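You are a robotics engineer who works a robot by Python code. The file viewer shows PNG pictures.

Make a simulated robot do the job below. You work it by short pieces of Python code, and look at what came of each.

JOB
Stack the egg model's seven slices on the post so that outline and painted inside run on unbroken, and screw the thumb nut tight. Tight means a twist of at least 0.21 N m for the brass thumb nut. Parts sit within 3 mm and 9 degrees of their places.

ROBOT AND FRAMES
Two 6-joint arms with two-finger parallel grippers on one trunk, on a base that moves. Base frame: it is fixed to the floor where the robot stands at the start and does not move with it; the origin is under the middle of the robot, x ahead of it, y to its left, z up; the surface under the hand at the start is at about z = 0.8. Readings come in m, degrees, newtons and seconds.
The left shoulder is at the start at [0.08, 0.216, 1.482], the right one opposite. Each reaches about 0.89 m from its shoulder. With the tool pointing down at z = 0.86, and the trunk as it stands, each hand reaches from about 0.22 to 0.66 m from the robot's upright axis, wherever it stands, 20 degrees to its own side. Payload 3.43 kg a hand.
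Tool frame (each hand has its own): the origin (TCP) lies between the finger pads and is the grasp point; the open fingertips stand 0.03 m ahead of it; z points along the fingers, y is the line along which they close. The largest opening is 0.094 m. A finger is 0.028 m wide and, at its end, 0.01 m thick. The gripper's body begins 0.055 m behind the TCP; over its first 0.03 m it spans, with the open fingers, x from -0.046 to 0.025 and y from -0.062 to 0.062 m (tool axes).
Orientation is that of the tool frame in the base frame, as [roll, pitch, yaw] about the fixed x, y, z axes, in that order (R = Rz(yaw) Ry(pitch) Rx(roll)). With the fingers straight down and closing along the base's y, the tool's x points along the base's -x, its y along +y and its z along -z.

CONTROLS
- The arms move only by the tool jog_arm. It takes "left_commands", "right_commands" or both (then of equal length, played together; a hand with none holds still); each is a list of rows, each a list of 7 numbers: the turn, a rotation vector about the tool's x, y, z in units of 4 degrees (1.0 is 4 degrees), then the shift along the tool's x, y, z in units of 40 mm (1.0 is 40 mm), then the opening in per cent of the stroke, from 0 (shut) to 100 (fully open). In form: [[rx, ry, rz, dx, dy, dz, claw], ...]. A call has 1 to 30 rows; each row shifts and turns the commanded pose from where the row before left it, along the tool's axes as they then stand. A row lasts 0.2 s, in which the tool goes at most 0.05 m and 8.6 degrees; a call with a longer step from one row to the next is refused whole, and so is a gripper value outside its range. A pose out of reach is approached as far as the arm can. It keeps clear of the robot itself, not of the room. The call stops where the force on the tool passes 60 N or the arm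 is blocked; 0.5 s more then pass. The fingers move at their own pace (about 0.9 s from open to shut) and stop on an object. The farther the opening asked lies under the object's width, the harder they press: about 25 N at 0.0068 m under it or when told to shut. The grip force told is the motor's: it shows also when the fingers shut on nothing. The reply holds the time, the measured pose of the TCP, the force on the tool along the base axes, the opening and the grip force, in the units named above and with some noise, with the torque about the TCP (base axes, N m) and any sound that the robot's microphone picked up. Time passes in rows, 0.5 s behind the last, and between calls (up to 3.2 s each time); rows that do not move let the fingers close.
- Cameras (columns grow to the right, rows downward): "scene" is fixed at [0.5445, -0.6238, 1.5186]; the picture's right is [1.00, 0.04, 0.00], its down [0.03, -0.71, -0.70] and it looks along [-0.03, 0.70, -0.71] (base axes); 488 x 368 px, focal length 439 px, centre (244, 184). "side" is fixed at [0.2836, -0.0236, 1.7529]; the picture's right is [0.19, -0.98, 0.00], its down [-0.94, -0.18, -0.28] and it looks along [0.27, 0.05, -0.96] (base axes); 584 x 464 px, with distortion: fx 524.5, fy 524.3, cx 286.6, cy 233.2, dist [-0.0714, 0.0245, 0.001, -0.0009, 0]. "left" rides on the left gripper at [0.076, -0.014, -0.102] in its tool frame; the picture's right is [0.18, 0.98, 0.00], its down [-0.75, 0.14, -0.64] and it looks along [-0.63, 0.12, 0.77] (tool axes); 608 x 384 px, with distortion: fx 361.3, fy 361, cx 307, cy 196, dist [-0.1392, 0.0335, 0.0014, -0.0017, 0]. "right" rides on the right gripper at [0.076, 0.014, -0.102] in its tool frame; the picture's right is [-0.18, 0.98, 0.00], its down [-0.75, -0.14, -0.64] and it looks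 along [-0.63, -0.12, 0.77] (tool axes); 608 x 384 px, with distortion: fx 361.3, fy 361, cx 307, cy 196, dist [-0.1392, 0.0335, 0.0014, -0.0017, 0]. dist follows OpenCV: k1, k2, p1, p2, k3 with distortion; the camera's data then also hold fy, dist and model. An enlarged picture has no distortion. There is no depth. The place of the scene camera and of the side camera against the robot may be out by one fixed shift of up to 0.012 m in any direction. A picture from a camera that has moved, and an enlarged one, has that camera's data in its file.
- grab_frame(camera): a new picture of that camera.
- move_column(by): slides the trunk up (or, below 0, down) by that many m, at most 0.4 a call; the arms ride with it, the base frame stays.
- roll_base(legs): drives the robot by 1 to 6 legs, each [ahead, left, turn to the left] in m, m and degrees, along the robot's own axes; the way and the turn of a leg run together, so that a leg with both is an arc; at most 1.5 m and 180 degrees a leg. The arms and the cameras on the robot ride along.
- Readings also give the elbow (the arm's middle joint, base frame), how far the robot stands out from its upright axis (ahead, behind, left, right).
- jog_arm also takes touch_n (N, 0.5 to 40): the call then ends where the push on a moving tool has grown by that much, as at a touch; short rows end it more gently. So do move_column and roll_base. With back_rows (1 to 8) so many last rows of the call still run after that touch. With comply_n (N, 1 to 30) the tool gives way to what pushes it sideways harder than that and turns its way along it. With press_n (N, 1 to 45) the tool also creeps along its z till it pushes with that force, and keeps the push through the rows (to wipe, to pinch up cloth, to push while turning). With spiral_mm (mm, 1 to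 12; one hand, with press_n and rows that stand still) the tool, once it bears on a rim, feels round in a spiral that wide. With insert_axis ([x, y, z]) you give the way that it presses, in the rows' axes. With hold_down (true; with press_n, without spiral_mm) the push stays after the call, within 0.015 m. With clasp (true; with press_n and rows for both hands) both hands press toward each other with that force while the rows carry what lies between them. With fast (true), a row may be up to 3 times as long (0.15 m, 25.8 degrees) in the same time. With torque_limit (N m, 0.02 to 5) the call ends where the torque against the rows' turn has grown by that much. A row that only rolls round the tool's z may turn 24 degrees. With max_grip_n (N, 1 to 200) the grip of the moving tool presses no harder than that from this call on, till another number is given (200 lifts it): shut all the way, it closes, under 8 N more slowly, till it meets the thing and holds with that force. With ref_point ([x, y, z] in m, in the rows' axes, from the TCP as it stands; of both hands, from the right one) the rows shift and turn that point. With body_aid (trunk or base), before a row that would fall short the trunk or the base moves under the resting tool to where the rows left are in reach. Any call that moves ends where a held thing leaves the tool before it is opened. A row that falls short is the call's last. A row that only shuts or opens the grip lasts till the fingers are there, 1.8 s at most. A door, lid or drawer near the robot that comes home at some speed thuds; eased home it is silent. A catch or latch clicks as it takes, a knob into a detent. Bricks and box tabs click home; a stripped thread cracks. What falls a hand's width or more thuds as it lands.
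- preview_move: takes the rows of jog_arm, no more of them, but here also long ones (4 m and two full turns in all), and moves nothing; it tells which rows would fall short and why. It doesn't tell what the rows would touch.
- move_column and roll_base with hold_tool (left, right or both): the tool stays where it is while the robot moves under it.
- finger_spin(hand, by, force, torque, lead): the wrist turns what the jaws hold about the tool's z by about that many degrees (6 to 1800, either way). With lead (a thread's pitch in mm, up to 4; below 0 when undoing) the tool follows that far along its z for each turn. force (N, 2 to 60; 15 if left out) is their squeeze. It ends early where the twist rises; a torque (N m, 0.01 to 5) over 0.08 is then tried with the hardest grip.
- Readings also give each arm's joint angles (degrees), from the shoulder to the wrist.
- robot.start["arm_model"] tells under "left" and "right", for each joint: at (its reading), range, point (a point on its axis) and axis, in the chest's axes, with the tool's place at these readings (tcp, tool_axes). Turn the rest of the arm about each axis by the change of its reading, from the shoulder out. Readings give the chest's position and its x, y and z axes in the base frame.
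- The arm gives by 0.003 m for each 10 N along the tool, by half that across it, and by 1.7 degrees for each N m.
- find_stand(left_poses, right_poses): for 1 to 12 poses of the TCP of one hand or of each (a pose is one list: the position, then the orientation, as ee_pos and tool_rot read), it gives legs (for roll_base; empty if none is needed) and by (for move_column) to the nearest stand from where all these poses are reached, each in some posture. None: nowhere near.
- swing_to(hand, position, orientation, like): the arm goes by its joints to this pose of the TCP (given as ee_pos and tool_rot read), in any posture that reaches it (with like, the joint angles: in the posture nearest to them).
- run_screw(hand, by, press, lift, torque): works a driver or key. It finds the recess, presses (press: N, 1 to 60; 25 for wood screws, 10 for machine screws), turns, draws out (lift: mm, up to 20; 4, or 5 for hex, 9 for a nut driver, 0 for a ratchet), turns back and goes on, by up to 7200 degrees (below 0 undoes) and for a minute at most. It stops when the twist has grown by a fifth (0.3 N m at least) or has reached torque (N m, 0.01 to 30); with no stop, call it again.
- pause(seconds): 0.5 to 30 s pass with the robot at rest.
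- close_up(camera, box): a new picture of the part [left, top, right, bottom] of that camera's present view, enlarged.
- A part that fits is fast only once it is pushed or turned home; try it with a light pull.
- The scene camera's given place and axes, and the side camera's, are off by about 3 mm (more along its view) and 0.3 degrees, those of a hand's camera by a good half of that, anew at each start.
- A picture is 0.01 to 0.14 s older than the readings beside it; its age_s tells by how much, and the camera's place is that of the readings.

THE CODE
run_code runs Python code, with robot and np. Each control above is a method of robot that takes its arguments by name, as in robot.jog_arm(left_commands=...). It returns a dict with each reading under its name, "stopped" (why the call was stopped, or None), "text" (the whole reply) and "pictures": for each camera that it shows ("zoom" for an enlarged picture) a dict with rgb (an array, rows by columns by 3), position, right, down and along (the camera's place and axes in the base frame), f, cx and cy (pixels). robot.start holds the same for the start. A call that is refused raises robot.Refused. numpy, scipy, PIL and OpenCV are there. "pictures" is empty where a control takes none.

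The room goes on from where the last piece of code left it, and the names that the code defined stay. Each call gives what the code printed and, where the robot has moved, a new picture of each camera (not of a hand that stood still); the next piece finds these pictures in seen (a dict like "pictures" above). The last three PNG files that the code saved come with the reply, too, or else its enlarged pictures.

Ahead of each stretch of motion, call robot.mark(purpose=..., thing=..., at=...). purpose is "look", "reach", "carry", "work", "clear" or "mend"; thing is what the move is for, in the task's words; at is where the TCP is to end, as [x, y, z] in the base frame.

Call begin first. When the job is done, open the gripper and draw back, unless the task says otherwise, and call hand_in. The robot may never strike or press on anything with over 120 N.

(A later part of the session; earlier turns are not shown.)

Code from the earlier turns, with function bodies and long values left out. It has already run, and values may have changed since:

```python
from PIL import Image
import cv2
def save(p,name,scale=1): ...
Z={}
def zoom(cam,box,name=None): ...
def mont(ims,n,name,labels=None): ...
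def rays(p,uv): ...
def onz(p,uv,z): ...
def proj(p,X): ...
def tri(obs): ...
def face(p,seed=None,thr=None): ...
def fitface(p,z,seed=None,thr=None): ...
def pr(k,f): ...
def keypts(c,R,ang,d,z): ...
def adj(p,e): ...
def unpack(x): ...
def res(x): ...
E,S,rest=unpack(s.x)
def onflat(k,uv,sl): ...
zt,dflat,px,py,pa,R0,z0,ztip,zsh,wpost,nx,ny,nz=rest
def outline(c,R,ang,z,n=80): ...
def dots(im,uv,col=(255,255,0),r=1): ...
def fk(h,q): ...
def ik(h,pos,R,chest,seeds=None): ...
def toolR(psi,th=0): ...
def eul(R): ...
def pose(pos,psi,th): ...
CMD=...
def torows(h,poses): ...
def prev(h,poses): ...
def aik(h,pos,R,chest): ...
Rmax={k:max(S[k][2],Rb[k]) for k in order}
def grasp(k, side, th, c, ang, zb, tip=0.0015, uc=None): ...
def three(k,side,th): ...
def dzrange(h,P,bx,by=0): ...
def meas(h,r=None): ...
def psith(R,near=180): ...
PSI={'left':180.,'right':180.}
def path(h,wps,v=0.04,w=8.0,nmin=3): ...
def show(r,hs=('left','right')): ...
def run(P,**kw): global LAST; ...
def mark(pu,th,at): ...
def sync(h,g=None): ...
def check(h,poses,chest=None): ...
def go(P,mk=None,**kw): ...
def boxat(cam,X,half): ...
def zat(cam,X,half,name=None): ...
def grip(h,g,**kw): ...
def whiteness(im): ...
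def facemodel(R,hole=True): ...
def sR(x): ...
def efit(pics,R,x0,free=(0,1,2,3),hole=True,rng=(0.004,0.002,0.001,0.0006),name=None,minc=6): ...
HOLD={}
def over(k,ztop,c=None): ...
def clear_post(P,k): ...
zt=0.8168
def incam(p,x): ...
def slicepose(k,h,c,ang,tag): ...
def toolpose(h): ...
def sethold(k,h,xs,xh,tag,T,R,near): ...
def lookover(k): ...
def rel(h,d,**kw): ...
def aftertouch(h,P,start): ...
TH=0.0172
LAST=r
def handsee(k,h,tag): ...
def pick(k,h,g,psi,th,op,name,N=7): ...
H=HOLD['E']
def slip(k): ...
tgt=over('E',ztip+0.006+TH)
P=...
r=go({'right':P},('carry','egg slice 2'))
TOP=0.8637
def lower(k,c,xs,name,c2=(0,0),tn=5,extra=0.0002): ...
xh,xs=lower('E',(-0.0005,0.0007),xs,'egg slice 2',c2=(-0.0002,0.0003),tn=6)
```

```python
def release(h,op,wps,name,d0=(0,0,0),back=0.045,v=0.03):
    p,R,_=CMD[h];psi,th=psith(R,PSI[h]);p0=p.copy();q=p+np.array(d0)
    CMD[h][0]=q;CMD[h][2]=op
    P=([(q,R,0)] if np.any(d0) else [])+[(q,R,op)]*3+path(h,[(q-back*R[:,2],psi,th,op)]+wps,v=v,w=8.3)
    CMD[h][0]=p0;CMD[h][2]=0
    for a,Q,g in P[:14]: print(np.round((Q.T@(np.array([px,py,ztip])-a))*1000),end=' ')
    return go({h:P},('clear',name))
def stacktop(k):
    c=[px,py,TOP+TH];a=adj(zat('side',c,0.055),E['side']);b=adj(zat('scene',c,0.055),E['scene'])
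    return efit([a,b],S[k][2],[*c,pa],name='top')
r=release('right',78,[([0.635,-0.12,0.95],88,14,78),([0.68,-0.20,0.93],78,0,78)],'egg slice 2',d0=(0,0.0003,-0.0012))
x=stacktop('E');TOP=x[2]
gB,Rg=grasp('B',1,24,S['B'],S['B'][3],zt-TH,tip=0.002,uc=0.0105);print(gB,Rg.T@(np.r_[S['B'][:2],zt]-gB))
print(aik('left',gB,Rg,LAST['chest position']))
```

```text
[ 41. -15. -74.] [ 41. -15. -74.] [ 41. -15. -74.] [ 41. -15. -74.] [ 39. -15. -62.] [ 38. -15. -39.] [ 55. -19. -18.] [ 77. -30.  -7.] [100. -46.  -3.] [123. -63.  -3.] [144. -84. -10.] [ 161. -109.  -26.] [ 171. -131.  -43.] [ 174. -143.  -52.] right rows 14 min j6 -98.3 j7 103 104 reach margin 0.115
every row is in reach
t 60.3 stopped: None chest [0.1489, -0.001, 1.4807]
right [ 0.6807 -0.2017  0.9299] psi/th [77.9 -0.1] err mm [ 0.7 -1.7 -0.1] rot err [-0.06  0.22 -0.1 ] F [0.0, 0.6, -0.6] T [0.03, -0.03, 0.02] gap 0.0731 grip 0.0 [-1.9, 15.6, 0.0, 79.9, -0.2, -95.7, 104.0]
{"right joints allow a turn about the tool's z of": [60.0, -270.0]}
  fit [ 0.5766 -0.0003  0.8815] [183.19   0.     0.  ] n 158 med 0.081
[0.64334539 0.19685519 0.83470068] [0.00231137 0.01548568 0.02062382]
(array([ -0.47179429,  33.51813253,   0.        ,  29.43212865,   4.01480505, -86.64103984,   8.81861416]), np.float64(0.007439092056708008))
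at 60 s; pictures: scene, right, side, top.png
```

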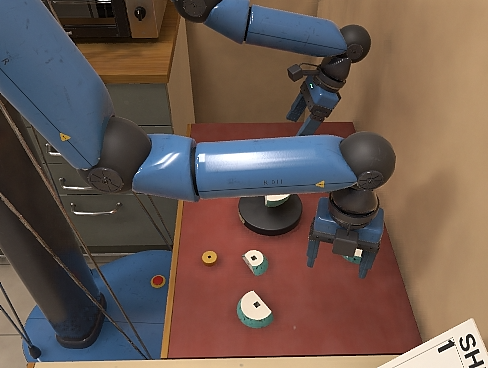

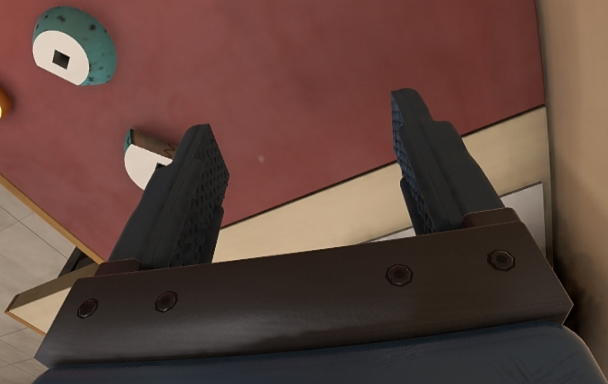

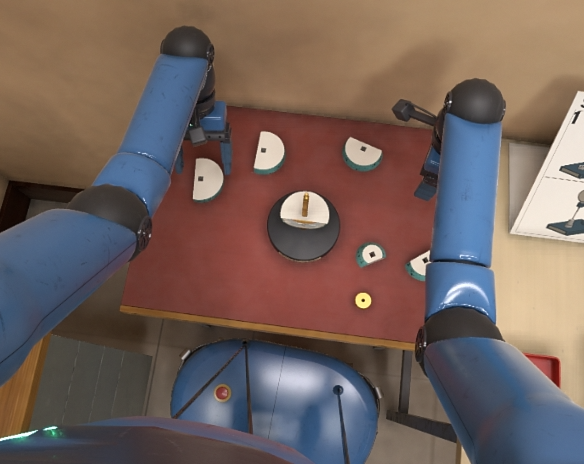

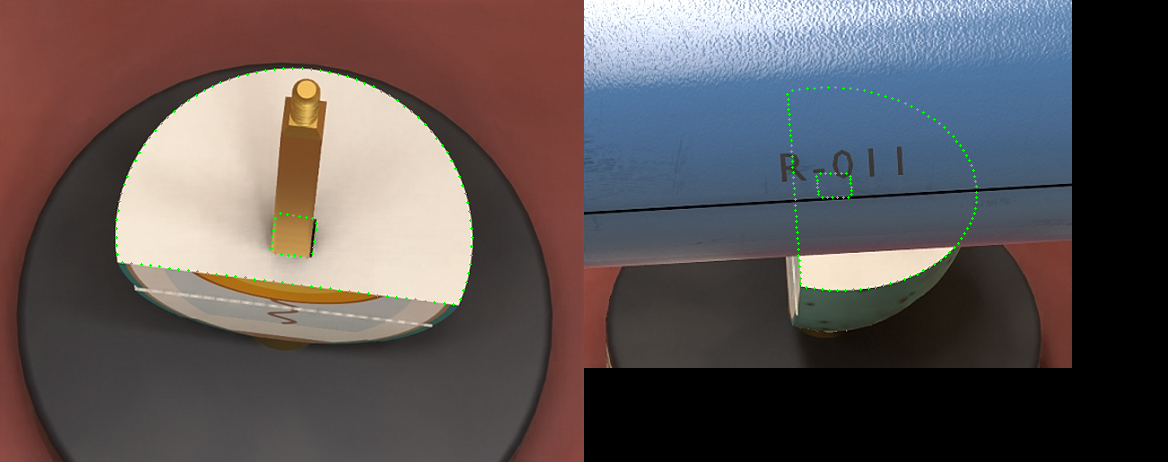

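```python
TH=0.0175
gB,Rg=grasp('B',1,25,S['B'],S['B'][3],zt-TH,tip=0.002,uc=0.009)
xh,xs,T,R=pick('B','left',gB+[0,0,0.0003],189.4,25,72,'egg slice 3')
sethold('B','left',xs,xh,'B_g',T,R,273);H=HOLD['B']
tgt=over('B',ztip+0.006+TH)
P=path('left',[(gB+[0,-0.002,0.035],195,25,0),([0.635,0.14,0.97],245,25,0),([0.615,0.062,tgt[2]+0.011],269,25,0),(tgt,H['psi'],H['th'],0)],v=0.024,w=7)
clear_post(P,'B')
assert LAST['left_finger_gap']>0.052
r=go({'left':P},('carry','egg slice 3'))
assert r['stopped'] is None
xh,xs=lookover('B')
```

```text
left rows 5 min j6 -103.2 j7 10 9 reach margin 0.005
every row is in reach
t 61.8 stopped: None chest [0.1492, -0.001, 1.4807]
left [0.6417 0.1977 0.8347] psi/th [189.7  25.1] err mm [-0.2  1.1 -0. ] rot err [0.07 0.11 0.26] F [-0.3, 0.3, -0.1] T [-0.02, 0.0, -0.01] gap 0.0672 grip 0.0 [-0.4, 34.5, 0.0, 27.2, 4.2, -86.5, 8.8]
{"left joints allow a turn about the tool's z of": [180.0, -160.0]}
t 63.5 stopped: None chest [0.1491, -0.001, 1.4807]
left [0.6414 0.1976 0.8342] psi/th [189.7  25.2] err mm [-0.5  1.  -0.5] rot err [0.06 0.21 0.26] F [-0.5, 1.4, 0.2] T [0.02, -0.03, 0.03] gap 0.0547 grip 5.7 [-0.4, 34.8, 0.0, 26.5, 4.2, -86.1, 8.7]
{'left_mean force': [-0.05, -0.1, 0.05], 'right_mean force': [-0.24, -0.1, 0.06], "left joints allow a turn about the tool's z of": [180.0, -160.0]}
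  fit [0.6318 0.2119 0.8175] [99.08  0.    0.  ] n 127 med 0.004
  fit [0.6317 0.212  0.8173] [98.94 -0.75 -0.62] n 127 med 0.057
  in cam mm [ 16.43 -16.01 144.67]
  fit [0.6303 0.2117 0.8153] [99.25  0.    0.  ] n 122 med 0.101
  fit [0.6304 0.2116 0.8163] [99.    1.13 -1.2 ] n 121 med 0.063
  tcp [0.6414 0.1976 0.8342] [0.6409 0.1967 0.8338]
hold [-0.5 16.2 20.4] 273.8574970120597 25.199999999999996
(218,-175) (216,-156) (211,-135) (205,-118) (197,-105) (188,-94) (179,-84) (168,-73) (157,-61) (144,-47) (128,-29) (111,-12) (93,3) (72,14) (49,17) (26,14) (8,9) (0,6) 
left rows 18 min j6 -109.9 j7 10 119 reach margin 0.012
every row is in reach
t 67.5 stopped: None chest [0.149, -0.0011, 1.4807]
left [0.5923 0.0079 1.0219] psi/th [273.8  25.1] err mm [ 0.5 -1.5 -2.5] rot err [ 0.09  0.19 -0.04] F [0.5, 0.7, -0.1] T [-0.02, -0.02, -0.01] gap 0.0545 grip 5.5 [-18.5, 5.1, 0.0, 107.0, 23.6, -101.1, 119.3]
{"left joints allow a turn about the tool's z of": [290.0, -50.0]}
  tcp [0.5923 0.0079 1.0219] [0.5919 0.0081 1.0228]
  fit [ 0.5777 -0.0003  1.0049] [183.32   0.     0.  ] n 116 med 0.006
  fit [ 0.5776 -0.0003  1.0048] [183.19   0.46  -0.6 ] n 115 med 0.061
  slip mm [ 0.03  0.07 -0.16]
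  fit [ 0.5785 -0.0017  1.0056] [183.36   0.     0.  ] n 119 med 0.056
  model [ 0.5764 -0.0013  1.0037] off post mm [ 2.27 -1.79] gap mm 5.9 yaw -0.09
at 68 s; pictures: scene, left, side, B_g.png, f2.png, hole.png
```

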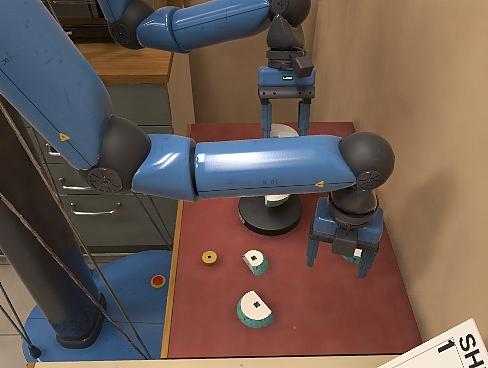

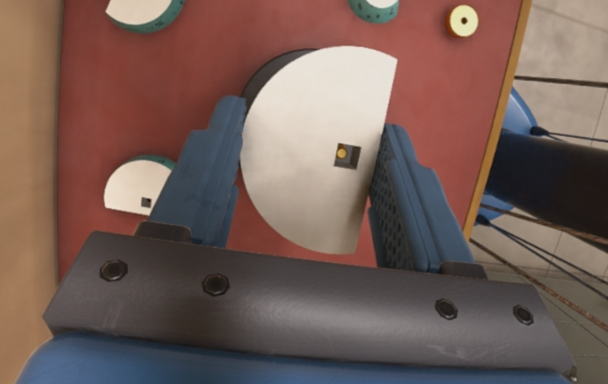

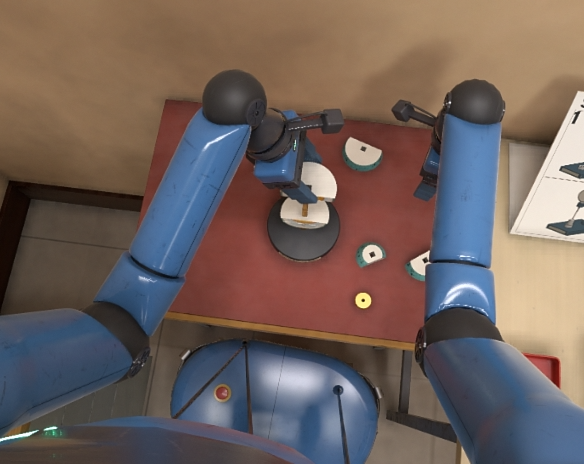

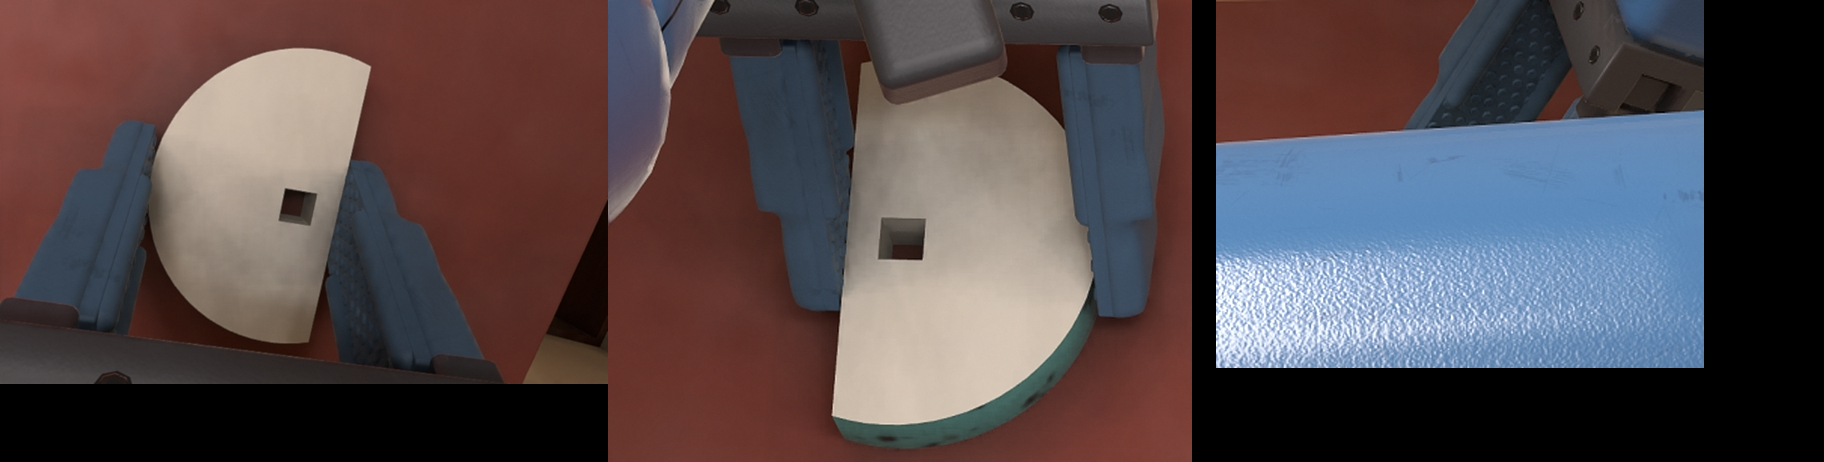

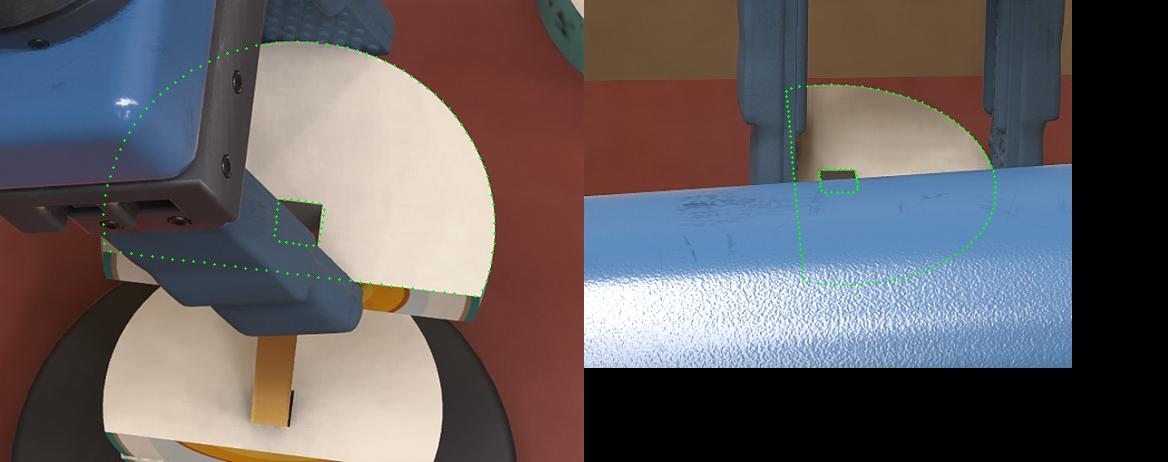

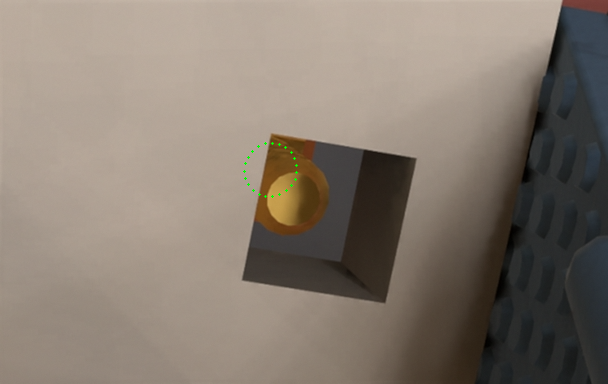

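```python
def rect(p,c,ang,z1,z2,half=0.046,s=10000):
    a=np.radians(ang);n=np.array([np.cos(a),np.sin(a),0]);t=np.cross([0,0,1],n)
    U,V=np.meshgrid(np.arange(-half,half,1/s),np.arange(z1,z2,-1/s))
    X=np.r_[c[:2],0]+dflat*n+U.reshape(-1,1)*t+V.reshape(-1,1)*[0,0,1]
    uv=(proj(p,X)-.5).reshape(*U.shape,2).astype(np.float32)
    return cv2.remap(p['rgb'],uv[...,0],uv[...,1],cv2.INTER_CUBIC)
a=adj(zat('side',xs[:3]-[0.012,0,0.008],0.04),E['side']);b=adj(zat('side',[px-.012,py,0.87],0.04),E['side'])
Image.fromarray(np.vstack([rect(a,xs,xs[3],xs[2],xs[2]-TH),rect(b,[0.5766,-0.0003],183.2,0.8815,0.8815-2*TH)])).save('paint.png')
print((onz(Z['hole'],[293,199],xh[2]-(xs[2]-ztip))[0]-xh[:3])*1000)
```

```text
[ -2.20574652   1.75492512 -23.36517438]
at 68 s; pictures: paint.png
```

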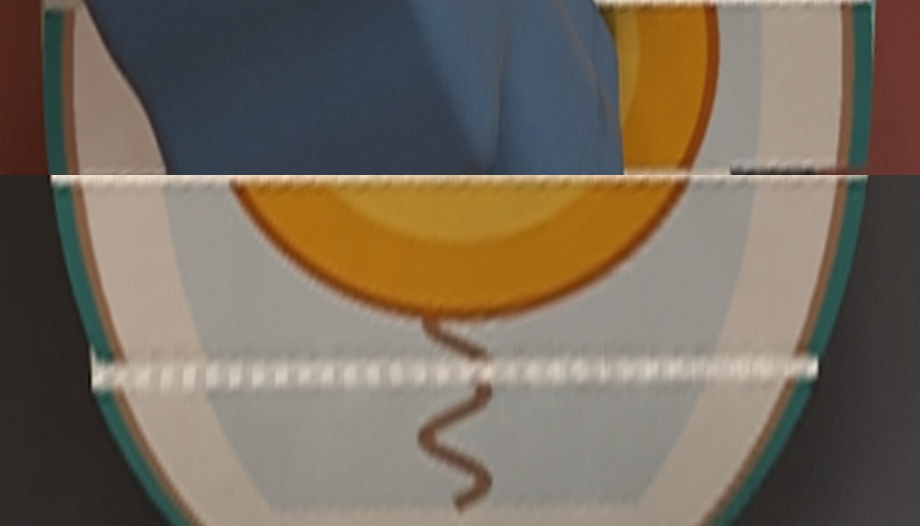

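```python
xh,xs=lower('B',(-0.0024,0.00175),xs,'egg slice 3',tn=6,extra=0.0005)
```

```text
left rows 11 min j6 -100.8 j7 119 111 reach margin 0.153
every row is in reach
t 72.2 stopped: None chest [0.1491, -0.0013, 1.4807]
left [0.5898 0.0111 0.9188] psi/th [273.8  25.3] err mm [ 0.4 -0.1  1.5] rot err [-0.11  0.17 -0.04] F [0.5, -2.3, 0.2] T [-0.03, 0.0, 0.07] gap 0.0545 grip 5.5 [-18.2, 2.9, 0.0, 90.7, 23.5, -84.2, 111.6]
{"left joints allow a turn about the tool's z of": [280.0, -60.0]}
  tcp [0.5898 0.0111 0.9188] [0.5899 0.01   0.9184]
  fit [0.5746 0.0018 0.9013] [183.54   0.     0.  ] n 94 med 0.011
  fit [0.5746 0.0019 0.9014] [183.69  -0.48  -0.07] n 94 med 0.007
  slip mm [0.1  0.01 0.01]
  fit [0.5756 0.0002 0.903 ] [183.55   0.     0.  ] n 76 med 0.054
  model [0.5742 0.0012 0.9   ] off post mm [-0.62  0.13] gap mm -96.7 yaw 0.1
above seat mm 4.03
at 72 s; pictures: scene, left, side, f2.png, hole.png
```

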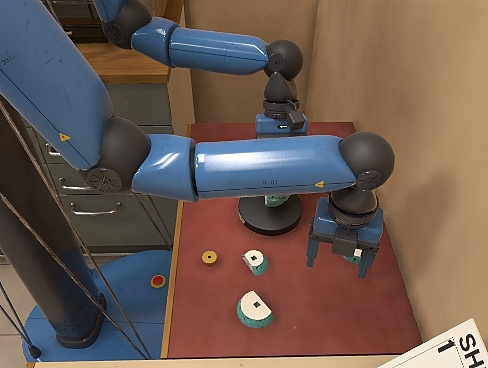

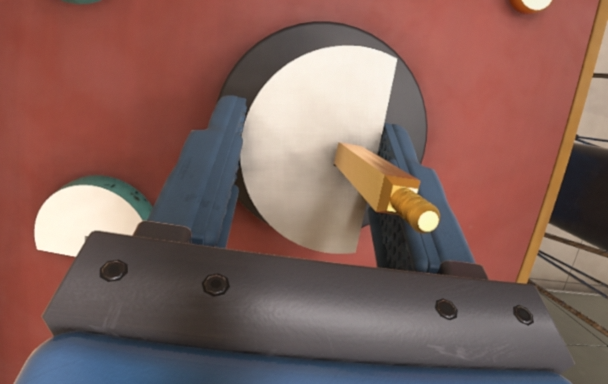

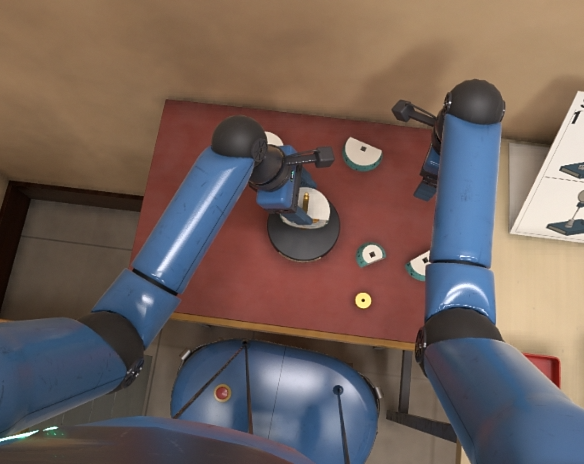

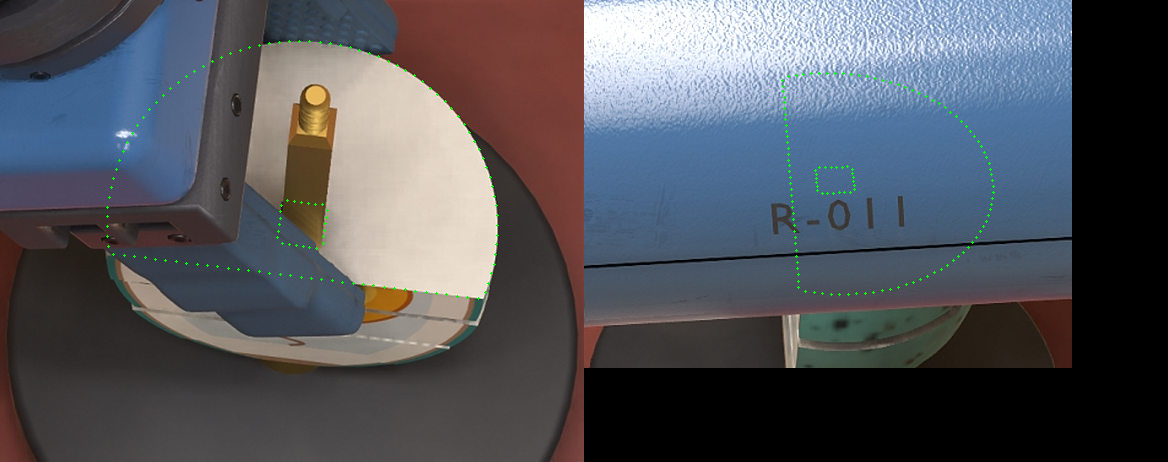

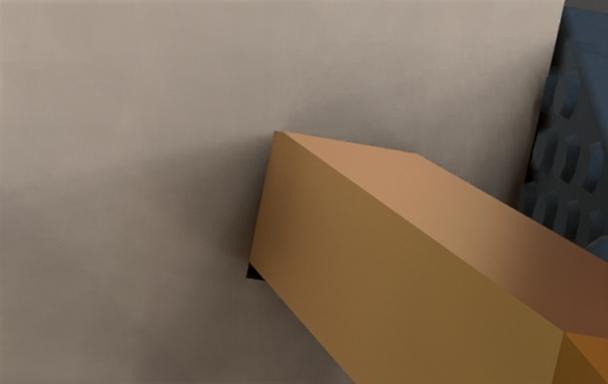

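```python
Rmax['C']=0.0424
gC,Rg=grasp('C',1,0,S['C'],S['C'][3],zt-TH,tip=0.004,uc=0)
r=release('left',78,[([0.635,0.085,0.955],250,17,78),(gC+[0,0,0.04],181.7,0,78)],'egg slice 3',d0=(0.0002,-0.0004,-0.0026))
x=stacktop('B');TOP=0.899
x=handsee('C','left','L1_C')
```

```text
[ 38.  14. -57.] [ 38.  14. -57.] [ 38.  14. -57.] [ 38.  14. -57.] [ 36.  14. -45.] [ 34.  14. -21.] [54. 20. -5.] [76. 27.  1.] [95. 28.  3.] [107.  25.   2.] [116.  20.  -2.] [126.  13. -10.] [135.   3. -20.] [143. -10. -33.] left rows 19 min j6 -102.6 j7 111 16 reach margin 0.043
every row is in reach
t 76.6 stopped: None chest [0.1491, -0.001, 1.4807]
left [0.7136 0.0906 0.8719] psi/th [181.9   0.1] err mm [ 1.6  1.9 -1.4] rot err [-0.   0.1  0.2] F [-0.2, -0.3, 0.9] T [0.0, 0.02, 0.01] gap 0.0735 grip 0.0 [-14.6, 26.6, 0.0, 52.6, 0.0, -79.3, 16.4]
{"left joints allow a turn about the tool's z of": [180.0, -150.0]}
  fit [0.5747 0.0003 0.9031] [183.83   0.     0.  ] n 138 med 0.042
  tcp [0.7136 0.0906 0.8719] [0.7126 0.0885 0.8725]
  fit [0.712  0.1051 0.8186] [91.64  0.    0.  ] n 130 med 0.062
  vs plan mm [0.4 1.2 1.8]
at 77 s; pictures: scene, left, side, top.png
```

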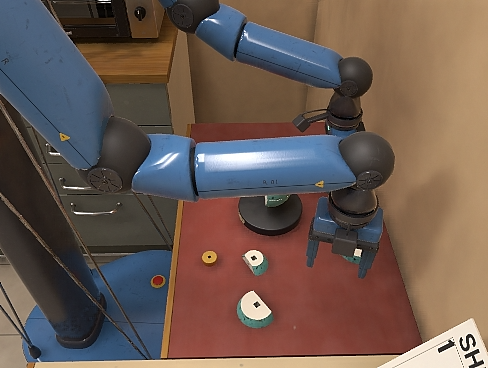

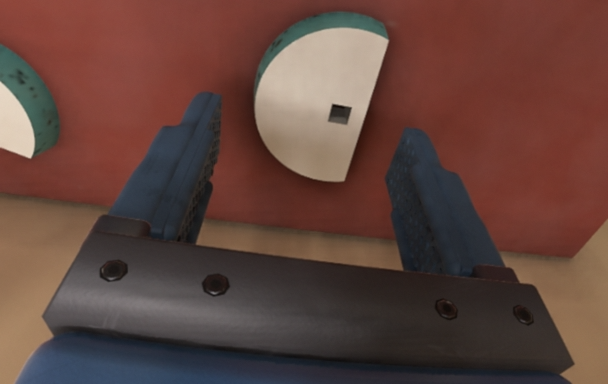

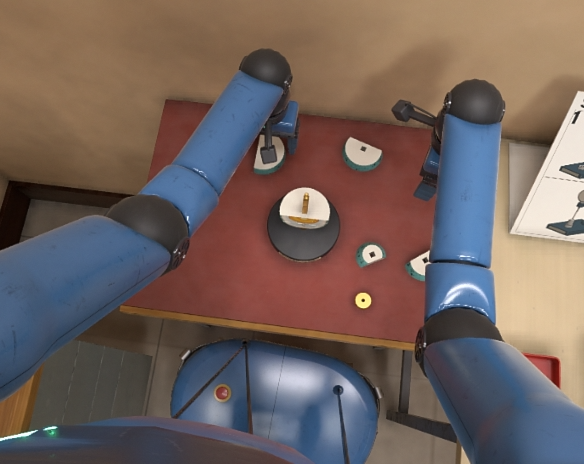

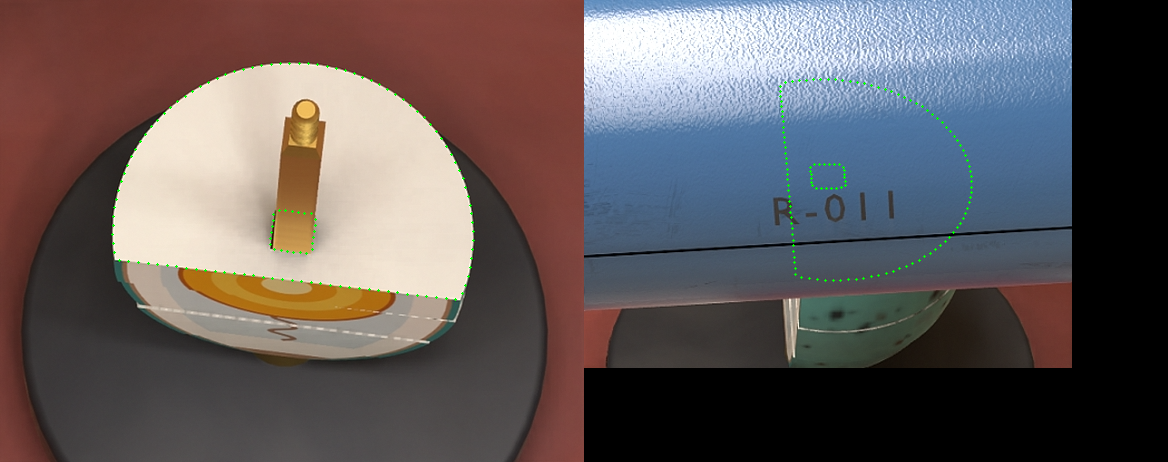

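```python
xh,xs,T,R=pick('C','left',gC+[-0.001,-0.0007,0.0005],181.6,0,72,'egg slice 4')
xs[2]=zt
sethold('C','left',xs,xh,'C_g',T,R,273);H=HOLD['C']
r=go({'left':path('left',[(gC+[-0.002,0,0.012],184,0,0)],v=0.008)},('carry','egg slice 4'))
slip('C')
```

```text
left rows 4 min j6 -77.9 j7 16 16 reach margin 0.018
every row is in reach
t 77.8 stopped: None chest [0.1492, -0.0011, 1.4807]
left [0.7114 0.0887 0.834 ] psi/th [181.9   0.2] err mm [0.4 0.7 0.2] rot err [-0.01  0.2   0.3 ] F [0.5, 0.3, 0.7] T [-0.01, 0.01, -0.03] gap 0.0674 grip 0.1 [-14.8, 30.7, 0.0, 38.0, 0.0, -69.0, 16.7]
{"left joints allow a turn about the tool's z of": [180.0, -150.0]}
t 79.3 stopped: None chest [0.149, -0.001, 1.4807]
left [0.7115 0.0886 0.8336] psi/th [182.    0.4] err mm [ 0.5  0.6 -0.2] rot err [0.09 0.4  0.4 ] F [0.0, 0.5, -0.4] T [0.02, 0.01, 0.0] gap 0.054 grip 7.4 [-14.8, 30.9, 0.0, 37.5, 0.1, -68.8, 16.7]
{'left_mean force': [-0.07, 0.07, 0.08], 'right_mean force': [-0.14, 0.09, -0.01], "left joints allow a turn about the tool's z of": [180.0, -150.0]}
  fit [0.7121 0.1065 0.819 ] [91.63  0.    0.  ] n 130 med 0.065
  fit [0.7121 0.1064 0.8192] [91.75  0.28  0.2 ] n 130 med 0.004
  in cam mm [ 16.12 -12.29 141.11]
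  fit [0.7105 0.1033 0.8184] [91.56  0.    0.  ] n 68 med 0.051
  fit [0.7105 0.1033 0.8185] [91.6   0.25  0.04] n 67 med 0.047
  tcp [0.7115 0.0886 0.8336] [0.7102 0.087  0.8327]
hold [-0.3 15.4 16.4] 273.8886342224433 0.39999999999999997
left rows 3 min j6 -72.7 j7 17 19 reach margin 0.020
every row is in reach
t 80.3 stopped: None chest [0.1492, -0.0011, 1.4807]
left [0.7102 0.0901 0.8448] psi/th [184.2   0.1] err mm [ 0.2  1.4 -0.5] rot err [0.09 0.11 0.2 ] F [-0.4, -0.1, -1.3] T [0.01, -0.01, 0.02] gap 0.054 grip 7.4 [-14.7, 28.7, 0.0, 43.7, 0.0, -72.5, 18.9]
{"left joints allow a turn about the tool's z of": [190.0, -150.0]}
  tcp [0.7102 0.0901 0.8448] [0.7101 0.0882 0.8444]
  fit [0.7104 0.106  0.8315] [94.01  0.    0.  ] n 130 med 0.010
  fit [0.7105 0.106  0.8314] [93.96  0.11 -0.1 ] n 130 med 0.007
  slip mm [ 0.   -0.01 -0.01]
at 80 s; pictures: scene, left, side, C_g.png
```

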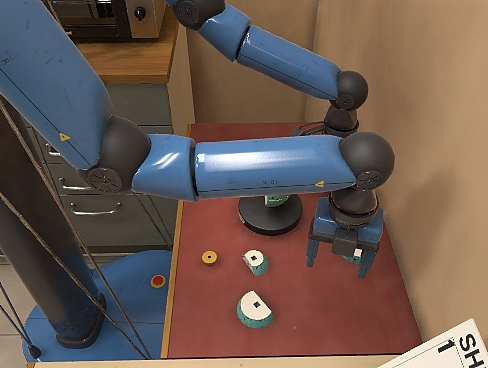

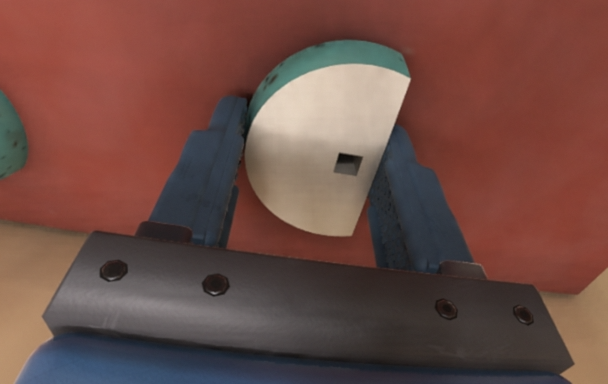

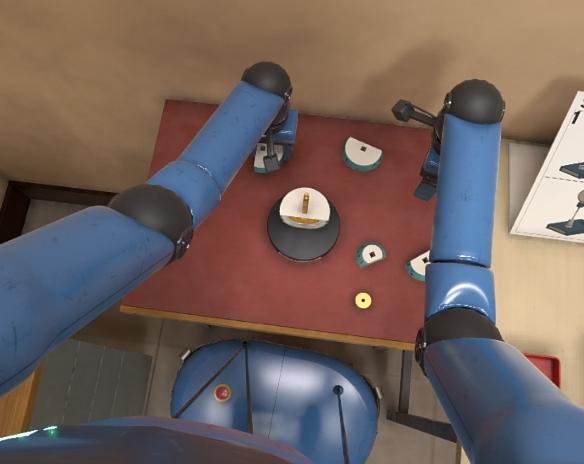

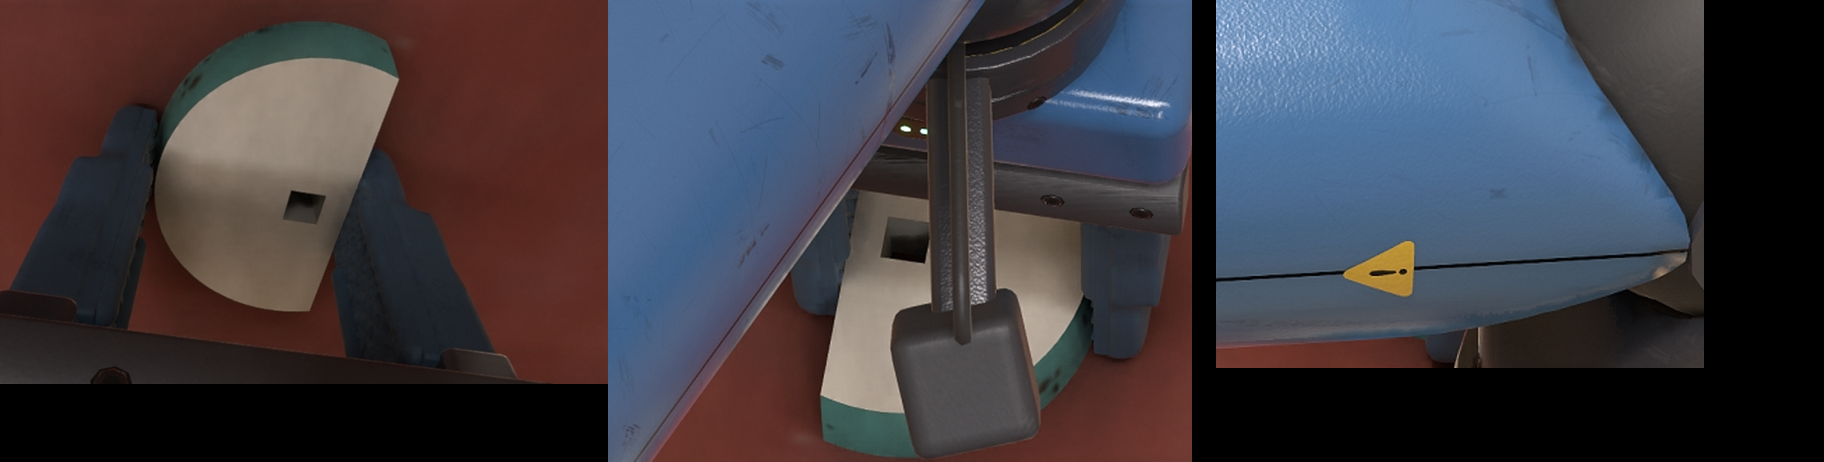

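```python
H['o'][2]=0.0155;H['th']=0.3;H['psi']=273.7
tgt=over('C',ztip+0.006+TH)
P=path('left',[([0.695,0.085,0.95],232,0.2,0),([0.645,0.042,tgt[2]+0.009],266,0.3,0),(tgt,H['psi'],H['th'],0)],v=0.026,w=7.5)
clear_post(P,'C')
r=go({'left':P},('carry','egg slice 4'))
assert r['stopped'] is None
xh,xs=lookover('C')
```

```text
(168,-164) (166,-152) (163,-137) (160,-122) (156,-106) (151,-90) (146,-74) (140,-58) (130,-39) (117,-20) (101,-1) (79,13) (54,15) (29,13) (9,9) (0,6) 
left rows 16 min j6 -113.5 j7 21 124 reach margin 0.030
every row is in reach
t 83.9 stopped: None chest [0.1489, -0.001, 1.4807]
left [ 0.5934 -0.0001  1.0211] psi/th [273.9   0.1] err mm [ 1.8 -0.9 -0.1] rot err [0.19 0.21 0.2 ] F [0.5, -0.1, -0.7] T [0.04, -0.03, -0.02] gap 0.054 grip 7.1 [-30.5, 12.7, 0.0, 100.3, 0.2, -113.1, 124.4]
{"left joints allow a turn about the tool's z of": [290.0, -40.0]}
  tcp [ 0.5934 -0.0001  1.0211] [ 0.592  -0.0002  1.0205]
  fit [0.5765 0.0002 1.0066] [183.55   0.     0.  ] n 114 med 0.061
  fit [0.5765 0.0003 1.0066] [183.52   0.05   0.45] n 114 med 0.008
  slip mm [ 0.01  0.01 -0.05]
  fit [ 0.5783 -0.0009  1.006 ] [183.99   0.     0.  ] n 85 med 0.059
  model [ 0.5772 -0.0009  1.0054] off post mm [ 2.04 -0.97] gap mm 6.3 yaw 0.55
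at 84 s; pictures: scene, left, side, f2.png, hole.png
```

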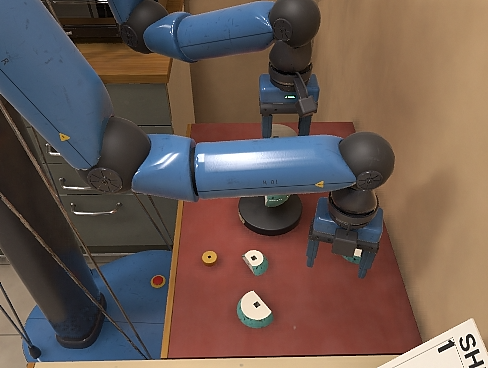

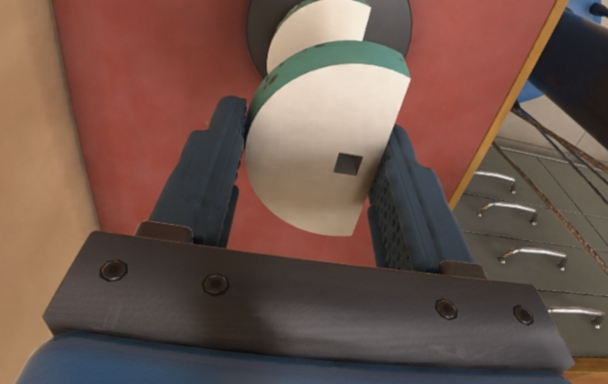

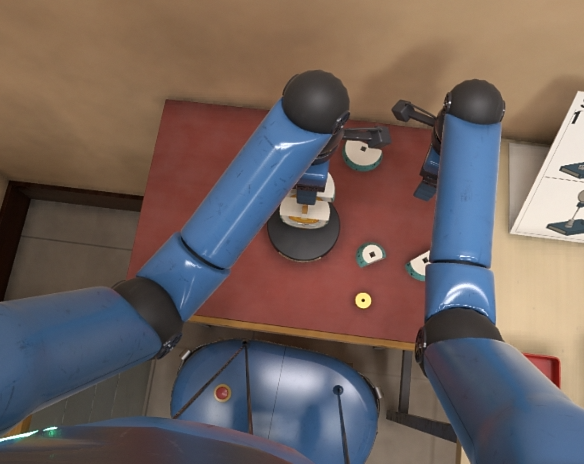

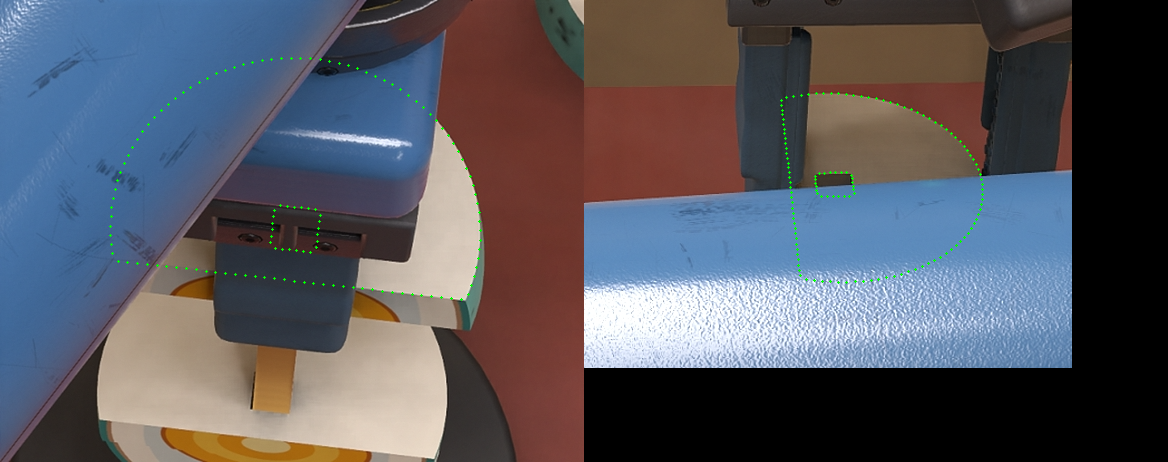

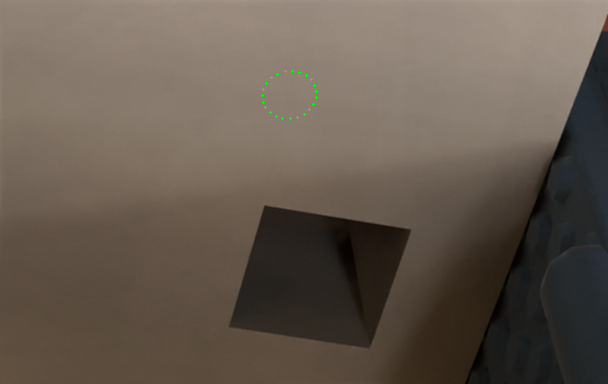

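```python
xh,xs=lower('C',(-0.002,0.0009),xs,'egg slice 4',c2=(0.0001,-0.0003),tn=6,extra=0.001)
```

```text
left rows 10 min j6 -112.4 j7 124 124 reach margin 0.141
every row is in reach
t 87.8 stopped: None chest [0.1487, -0.001, 1.4808]
left [0.5916 0.0025 0.931 ] psi/th [273.9   0.1] err mm [1.9 1.1 0.3] rot err [0.19 0.21 0.2 ] F [-0.5, 0.5, 3.0] T [0.0, -0.03, 0.0] gap 0.054 grip 7.5 [-30.5, 10.3, 0.0, 87.3, 0.2, -97.7, 124.3]
{"left joints allow a turn about the tool's z of": [290.0, -40.0]}
  tcp [0.5916 0.0025 0.931 ] [0.5904 0.0006 0.9315]
  fit [0.5744 0.0004 0.9164] [183.44   0.     0.  ] n 76 med 0.063
  fit [0.5743 0.0005 0.9164] [183.54   0.02   0.54] n 76 med 0.006
  slip mm [-0.01  0.01 -0.07]
  fit [0.5762 0.     0.9178] [183.73   0.     0.  ] n 66 med 0.052
  model [0.5755 0.0008 0.9158] off post mm [-0.06 -0.06] gap mm -81.9 yaw 0.28
above seat mm 1.32
at 88 s; pictures: scene, left, side, f2.png, hole.png
```

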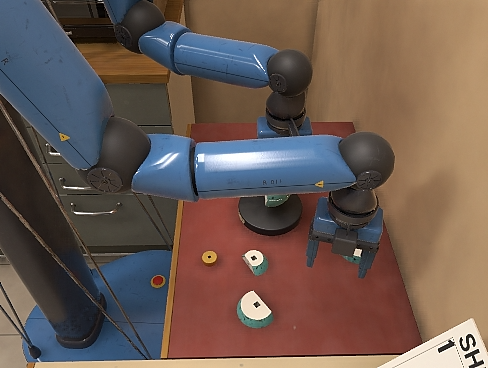

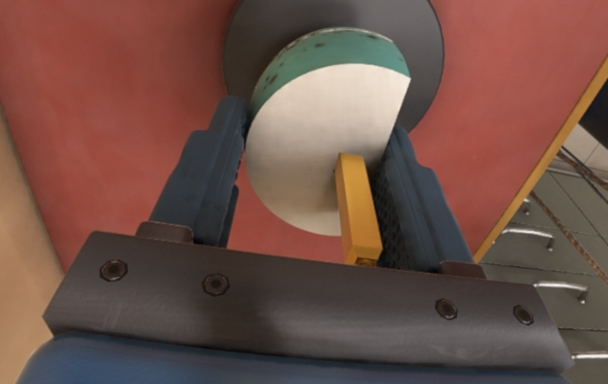

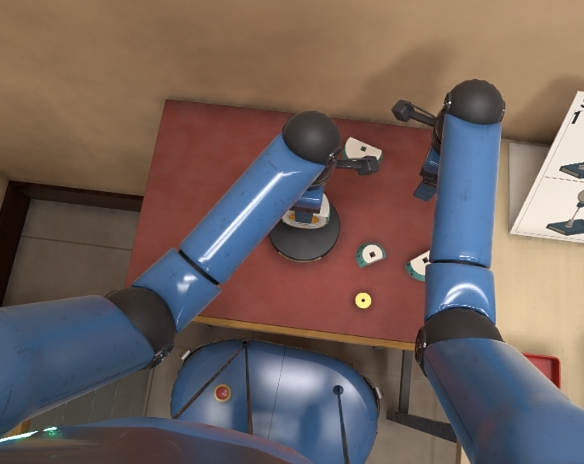

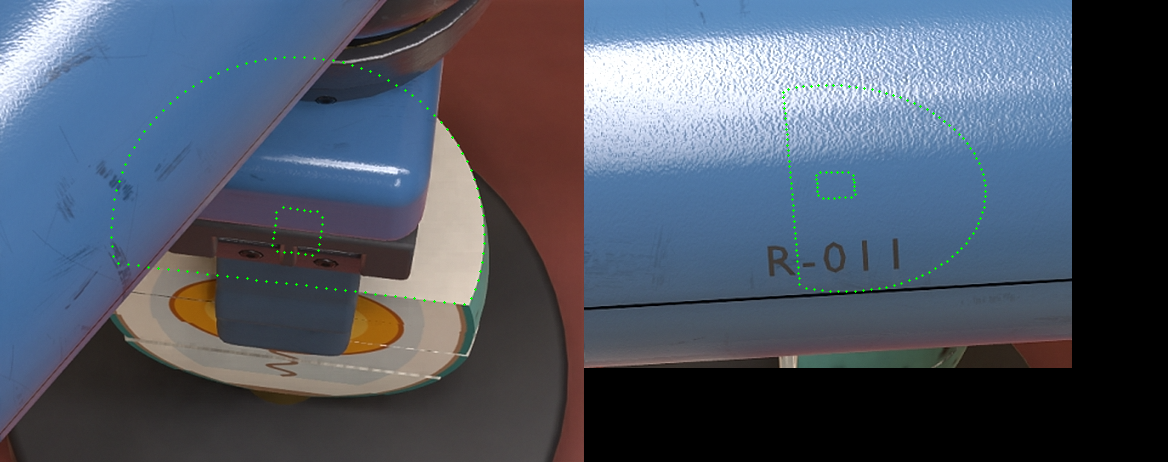

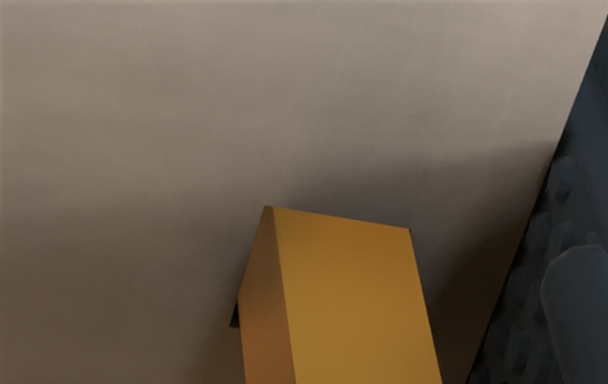

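```python
r=release('left',78,[([0.59,0.07,0.975],273.7,0,78),([0.60,0.21,0.95],273.7,0,78)],'egg slice 4',back=0.028)
assert r['stopped'] is None
x=stacktop('C');TOP=0.9163
Rmax['D']=0.0397
gD,Rg=grasp('D',1,0,S['D'],S['D'][3],zt-TH,tip=0.003,uc=0)
print(gD,aik('right',gD,Rg,LAST['chest position']))
r=go({'right':path('right',[([0.715,-0.125,0.905],76.3,0,76),(gD+[0,0,0.035],75.3,0,74)],v=0.03)},('reach','egg slice 5'))
x=handsee('D','right','R1_D')
```

```text
[  1.  14. -51.] [  1.  14. -51.] [  1.  14. -51.] [  1.  14. -40.] [  5.  14. -18.] [ 33.  16. -10.] [62. 18. -7.] [90. 20. -8.] [119.  23.  -9.] [148.  27. -13.] [176.  32. -20.] [197.  35. -28.] [208.  37. -32.] left rows 13 min j6 -106.8 j7 124 94 reach margin 0.141
every row is in reach
t 91.3 stopped: None chest [0.1491, -0.0009, 1.4807]
left [0.6013 0.212  0.9506] psi/th [273.8   0.1] err mm [1.3 2.  0.6] rot err [-0.11  0.19  0.1 ] F [-0.2, -0.1, -0.1] T [0.0, 0.0, 0.0] gap 0.073 grip 0.1 [-0.5, 2.9, 0.0, 100.0, 0.2, -103.0, 94.2]
{"left joints allow a turn about the tool's z of": [260.0, -70.0]}
  fit [0.576  0.0001 0.9181] [183.69   0.     0.  ] n 154 med 0.095
[ 0.73834179 -0.08361756  0.8323    ] (array([-14.61375866,  44.04113279,   0.        ,  12.48620959,  -0.        , -56.52734238, 119.273615  ]), np.float64(-0.004601323016482195))
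right rows 7 min j6 -94.9 j7 106 119 reach margin 0.017
every row is in reach
t 93.4 stopped: None chest [0.1486, -0.0012, 1.4807]
right [ 0.7387 -0.0835  0.8673] psi/th [75.  -0.1] err mm [ 0.4  0.1 -0. ] rot err [-0.12 -0.07 -0.3 ] F [-0.1, 0.6, -0.1] T [-0.01, 0.0, 0.01] gap 0.0701 grip 0.0 [-14.5, 34.2, 0.0, 38.6, -0.2, -72.9, 119.5]
{"right joints allow a turn about the tool's z of": [50.0, -290.0]}
  tcp [ 0.7387 -0.0835  0.8673] [ 0.7382 -0.0857  0.8679]
  fit [ 0.7492 -0.0869  0.8164] [-14.6   0.    0. ] n 130 med 0.006
  vs plan mm [-2.6  0.2 -0.4]
at 93 s; pictures: scene, right, left, side, top.png
```

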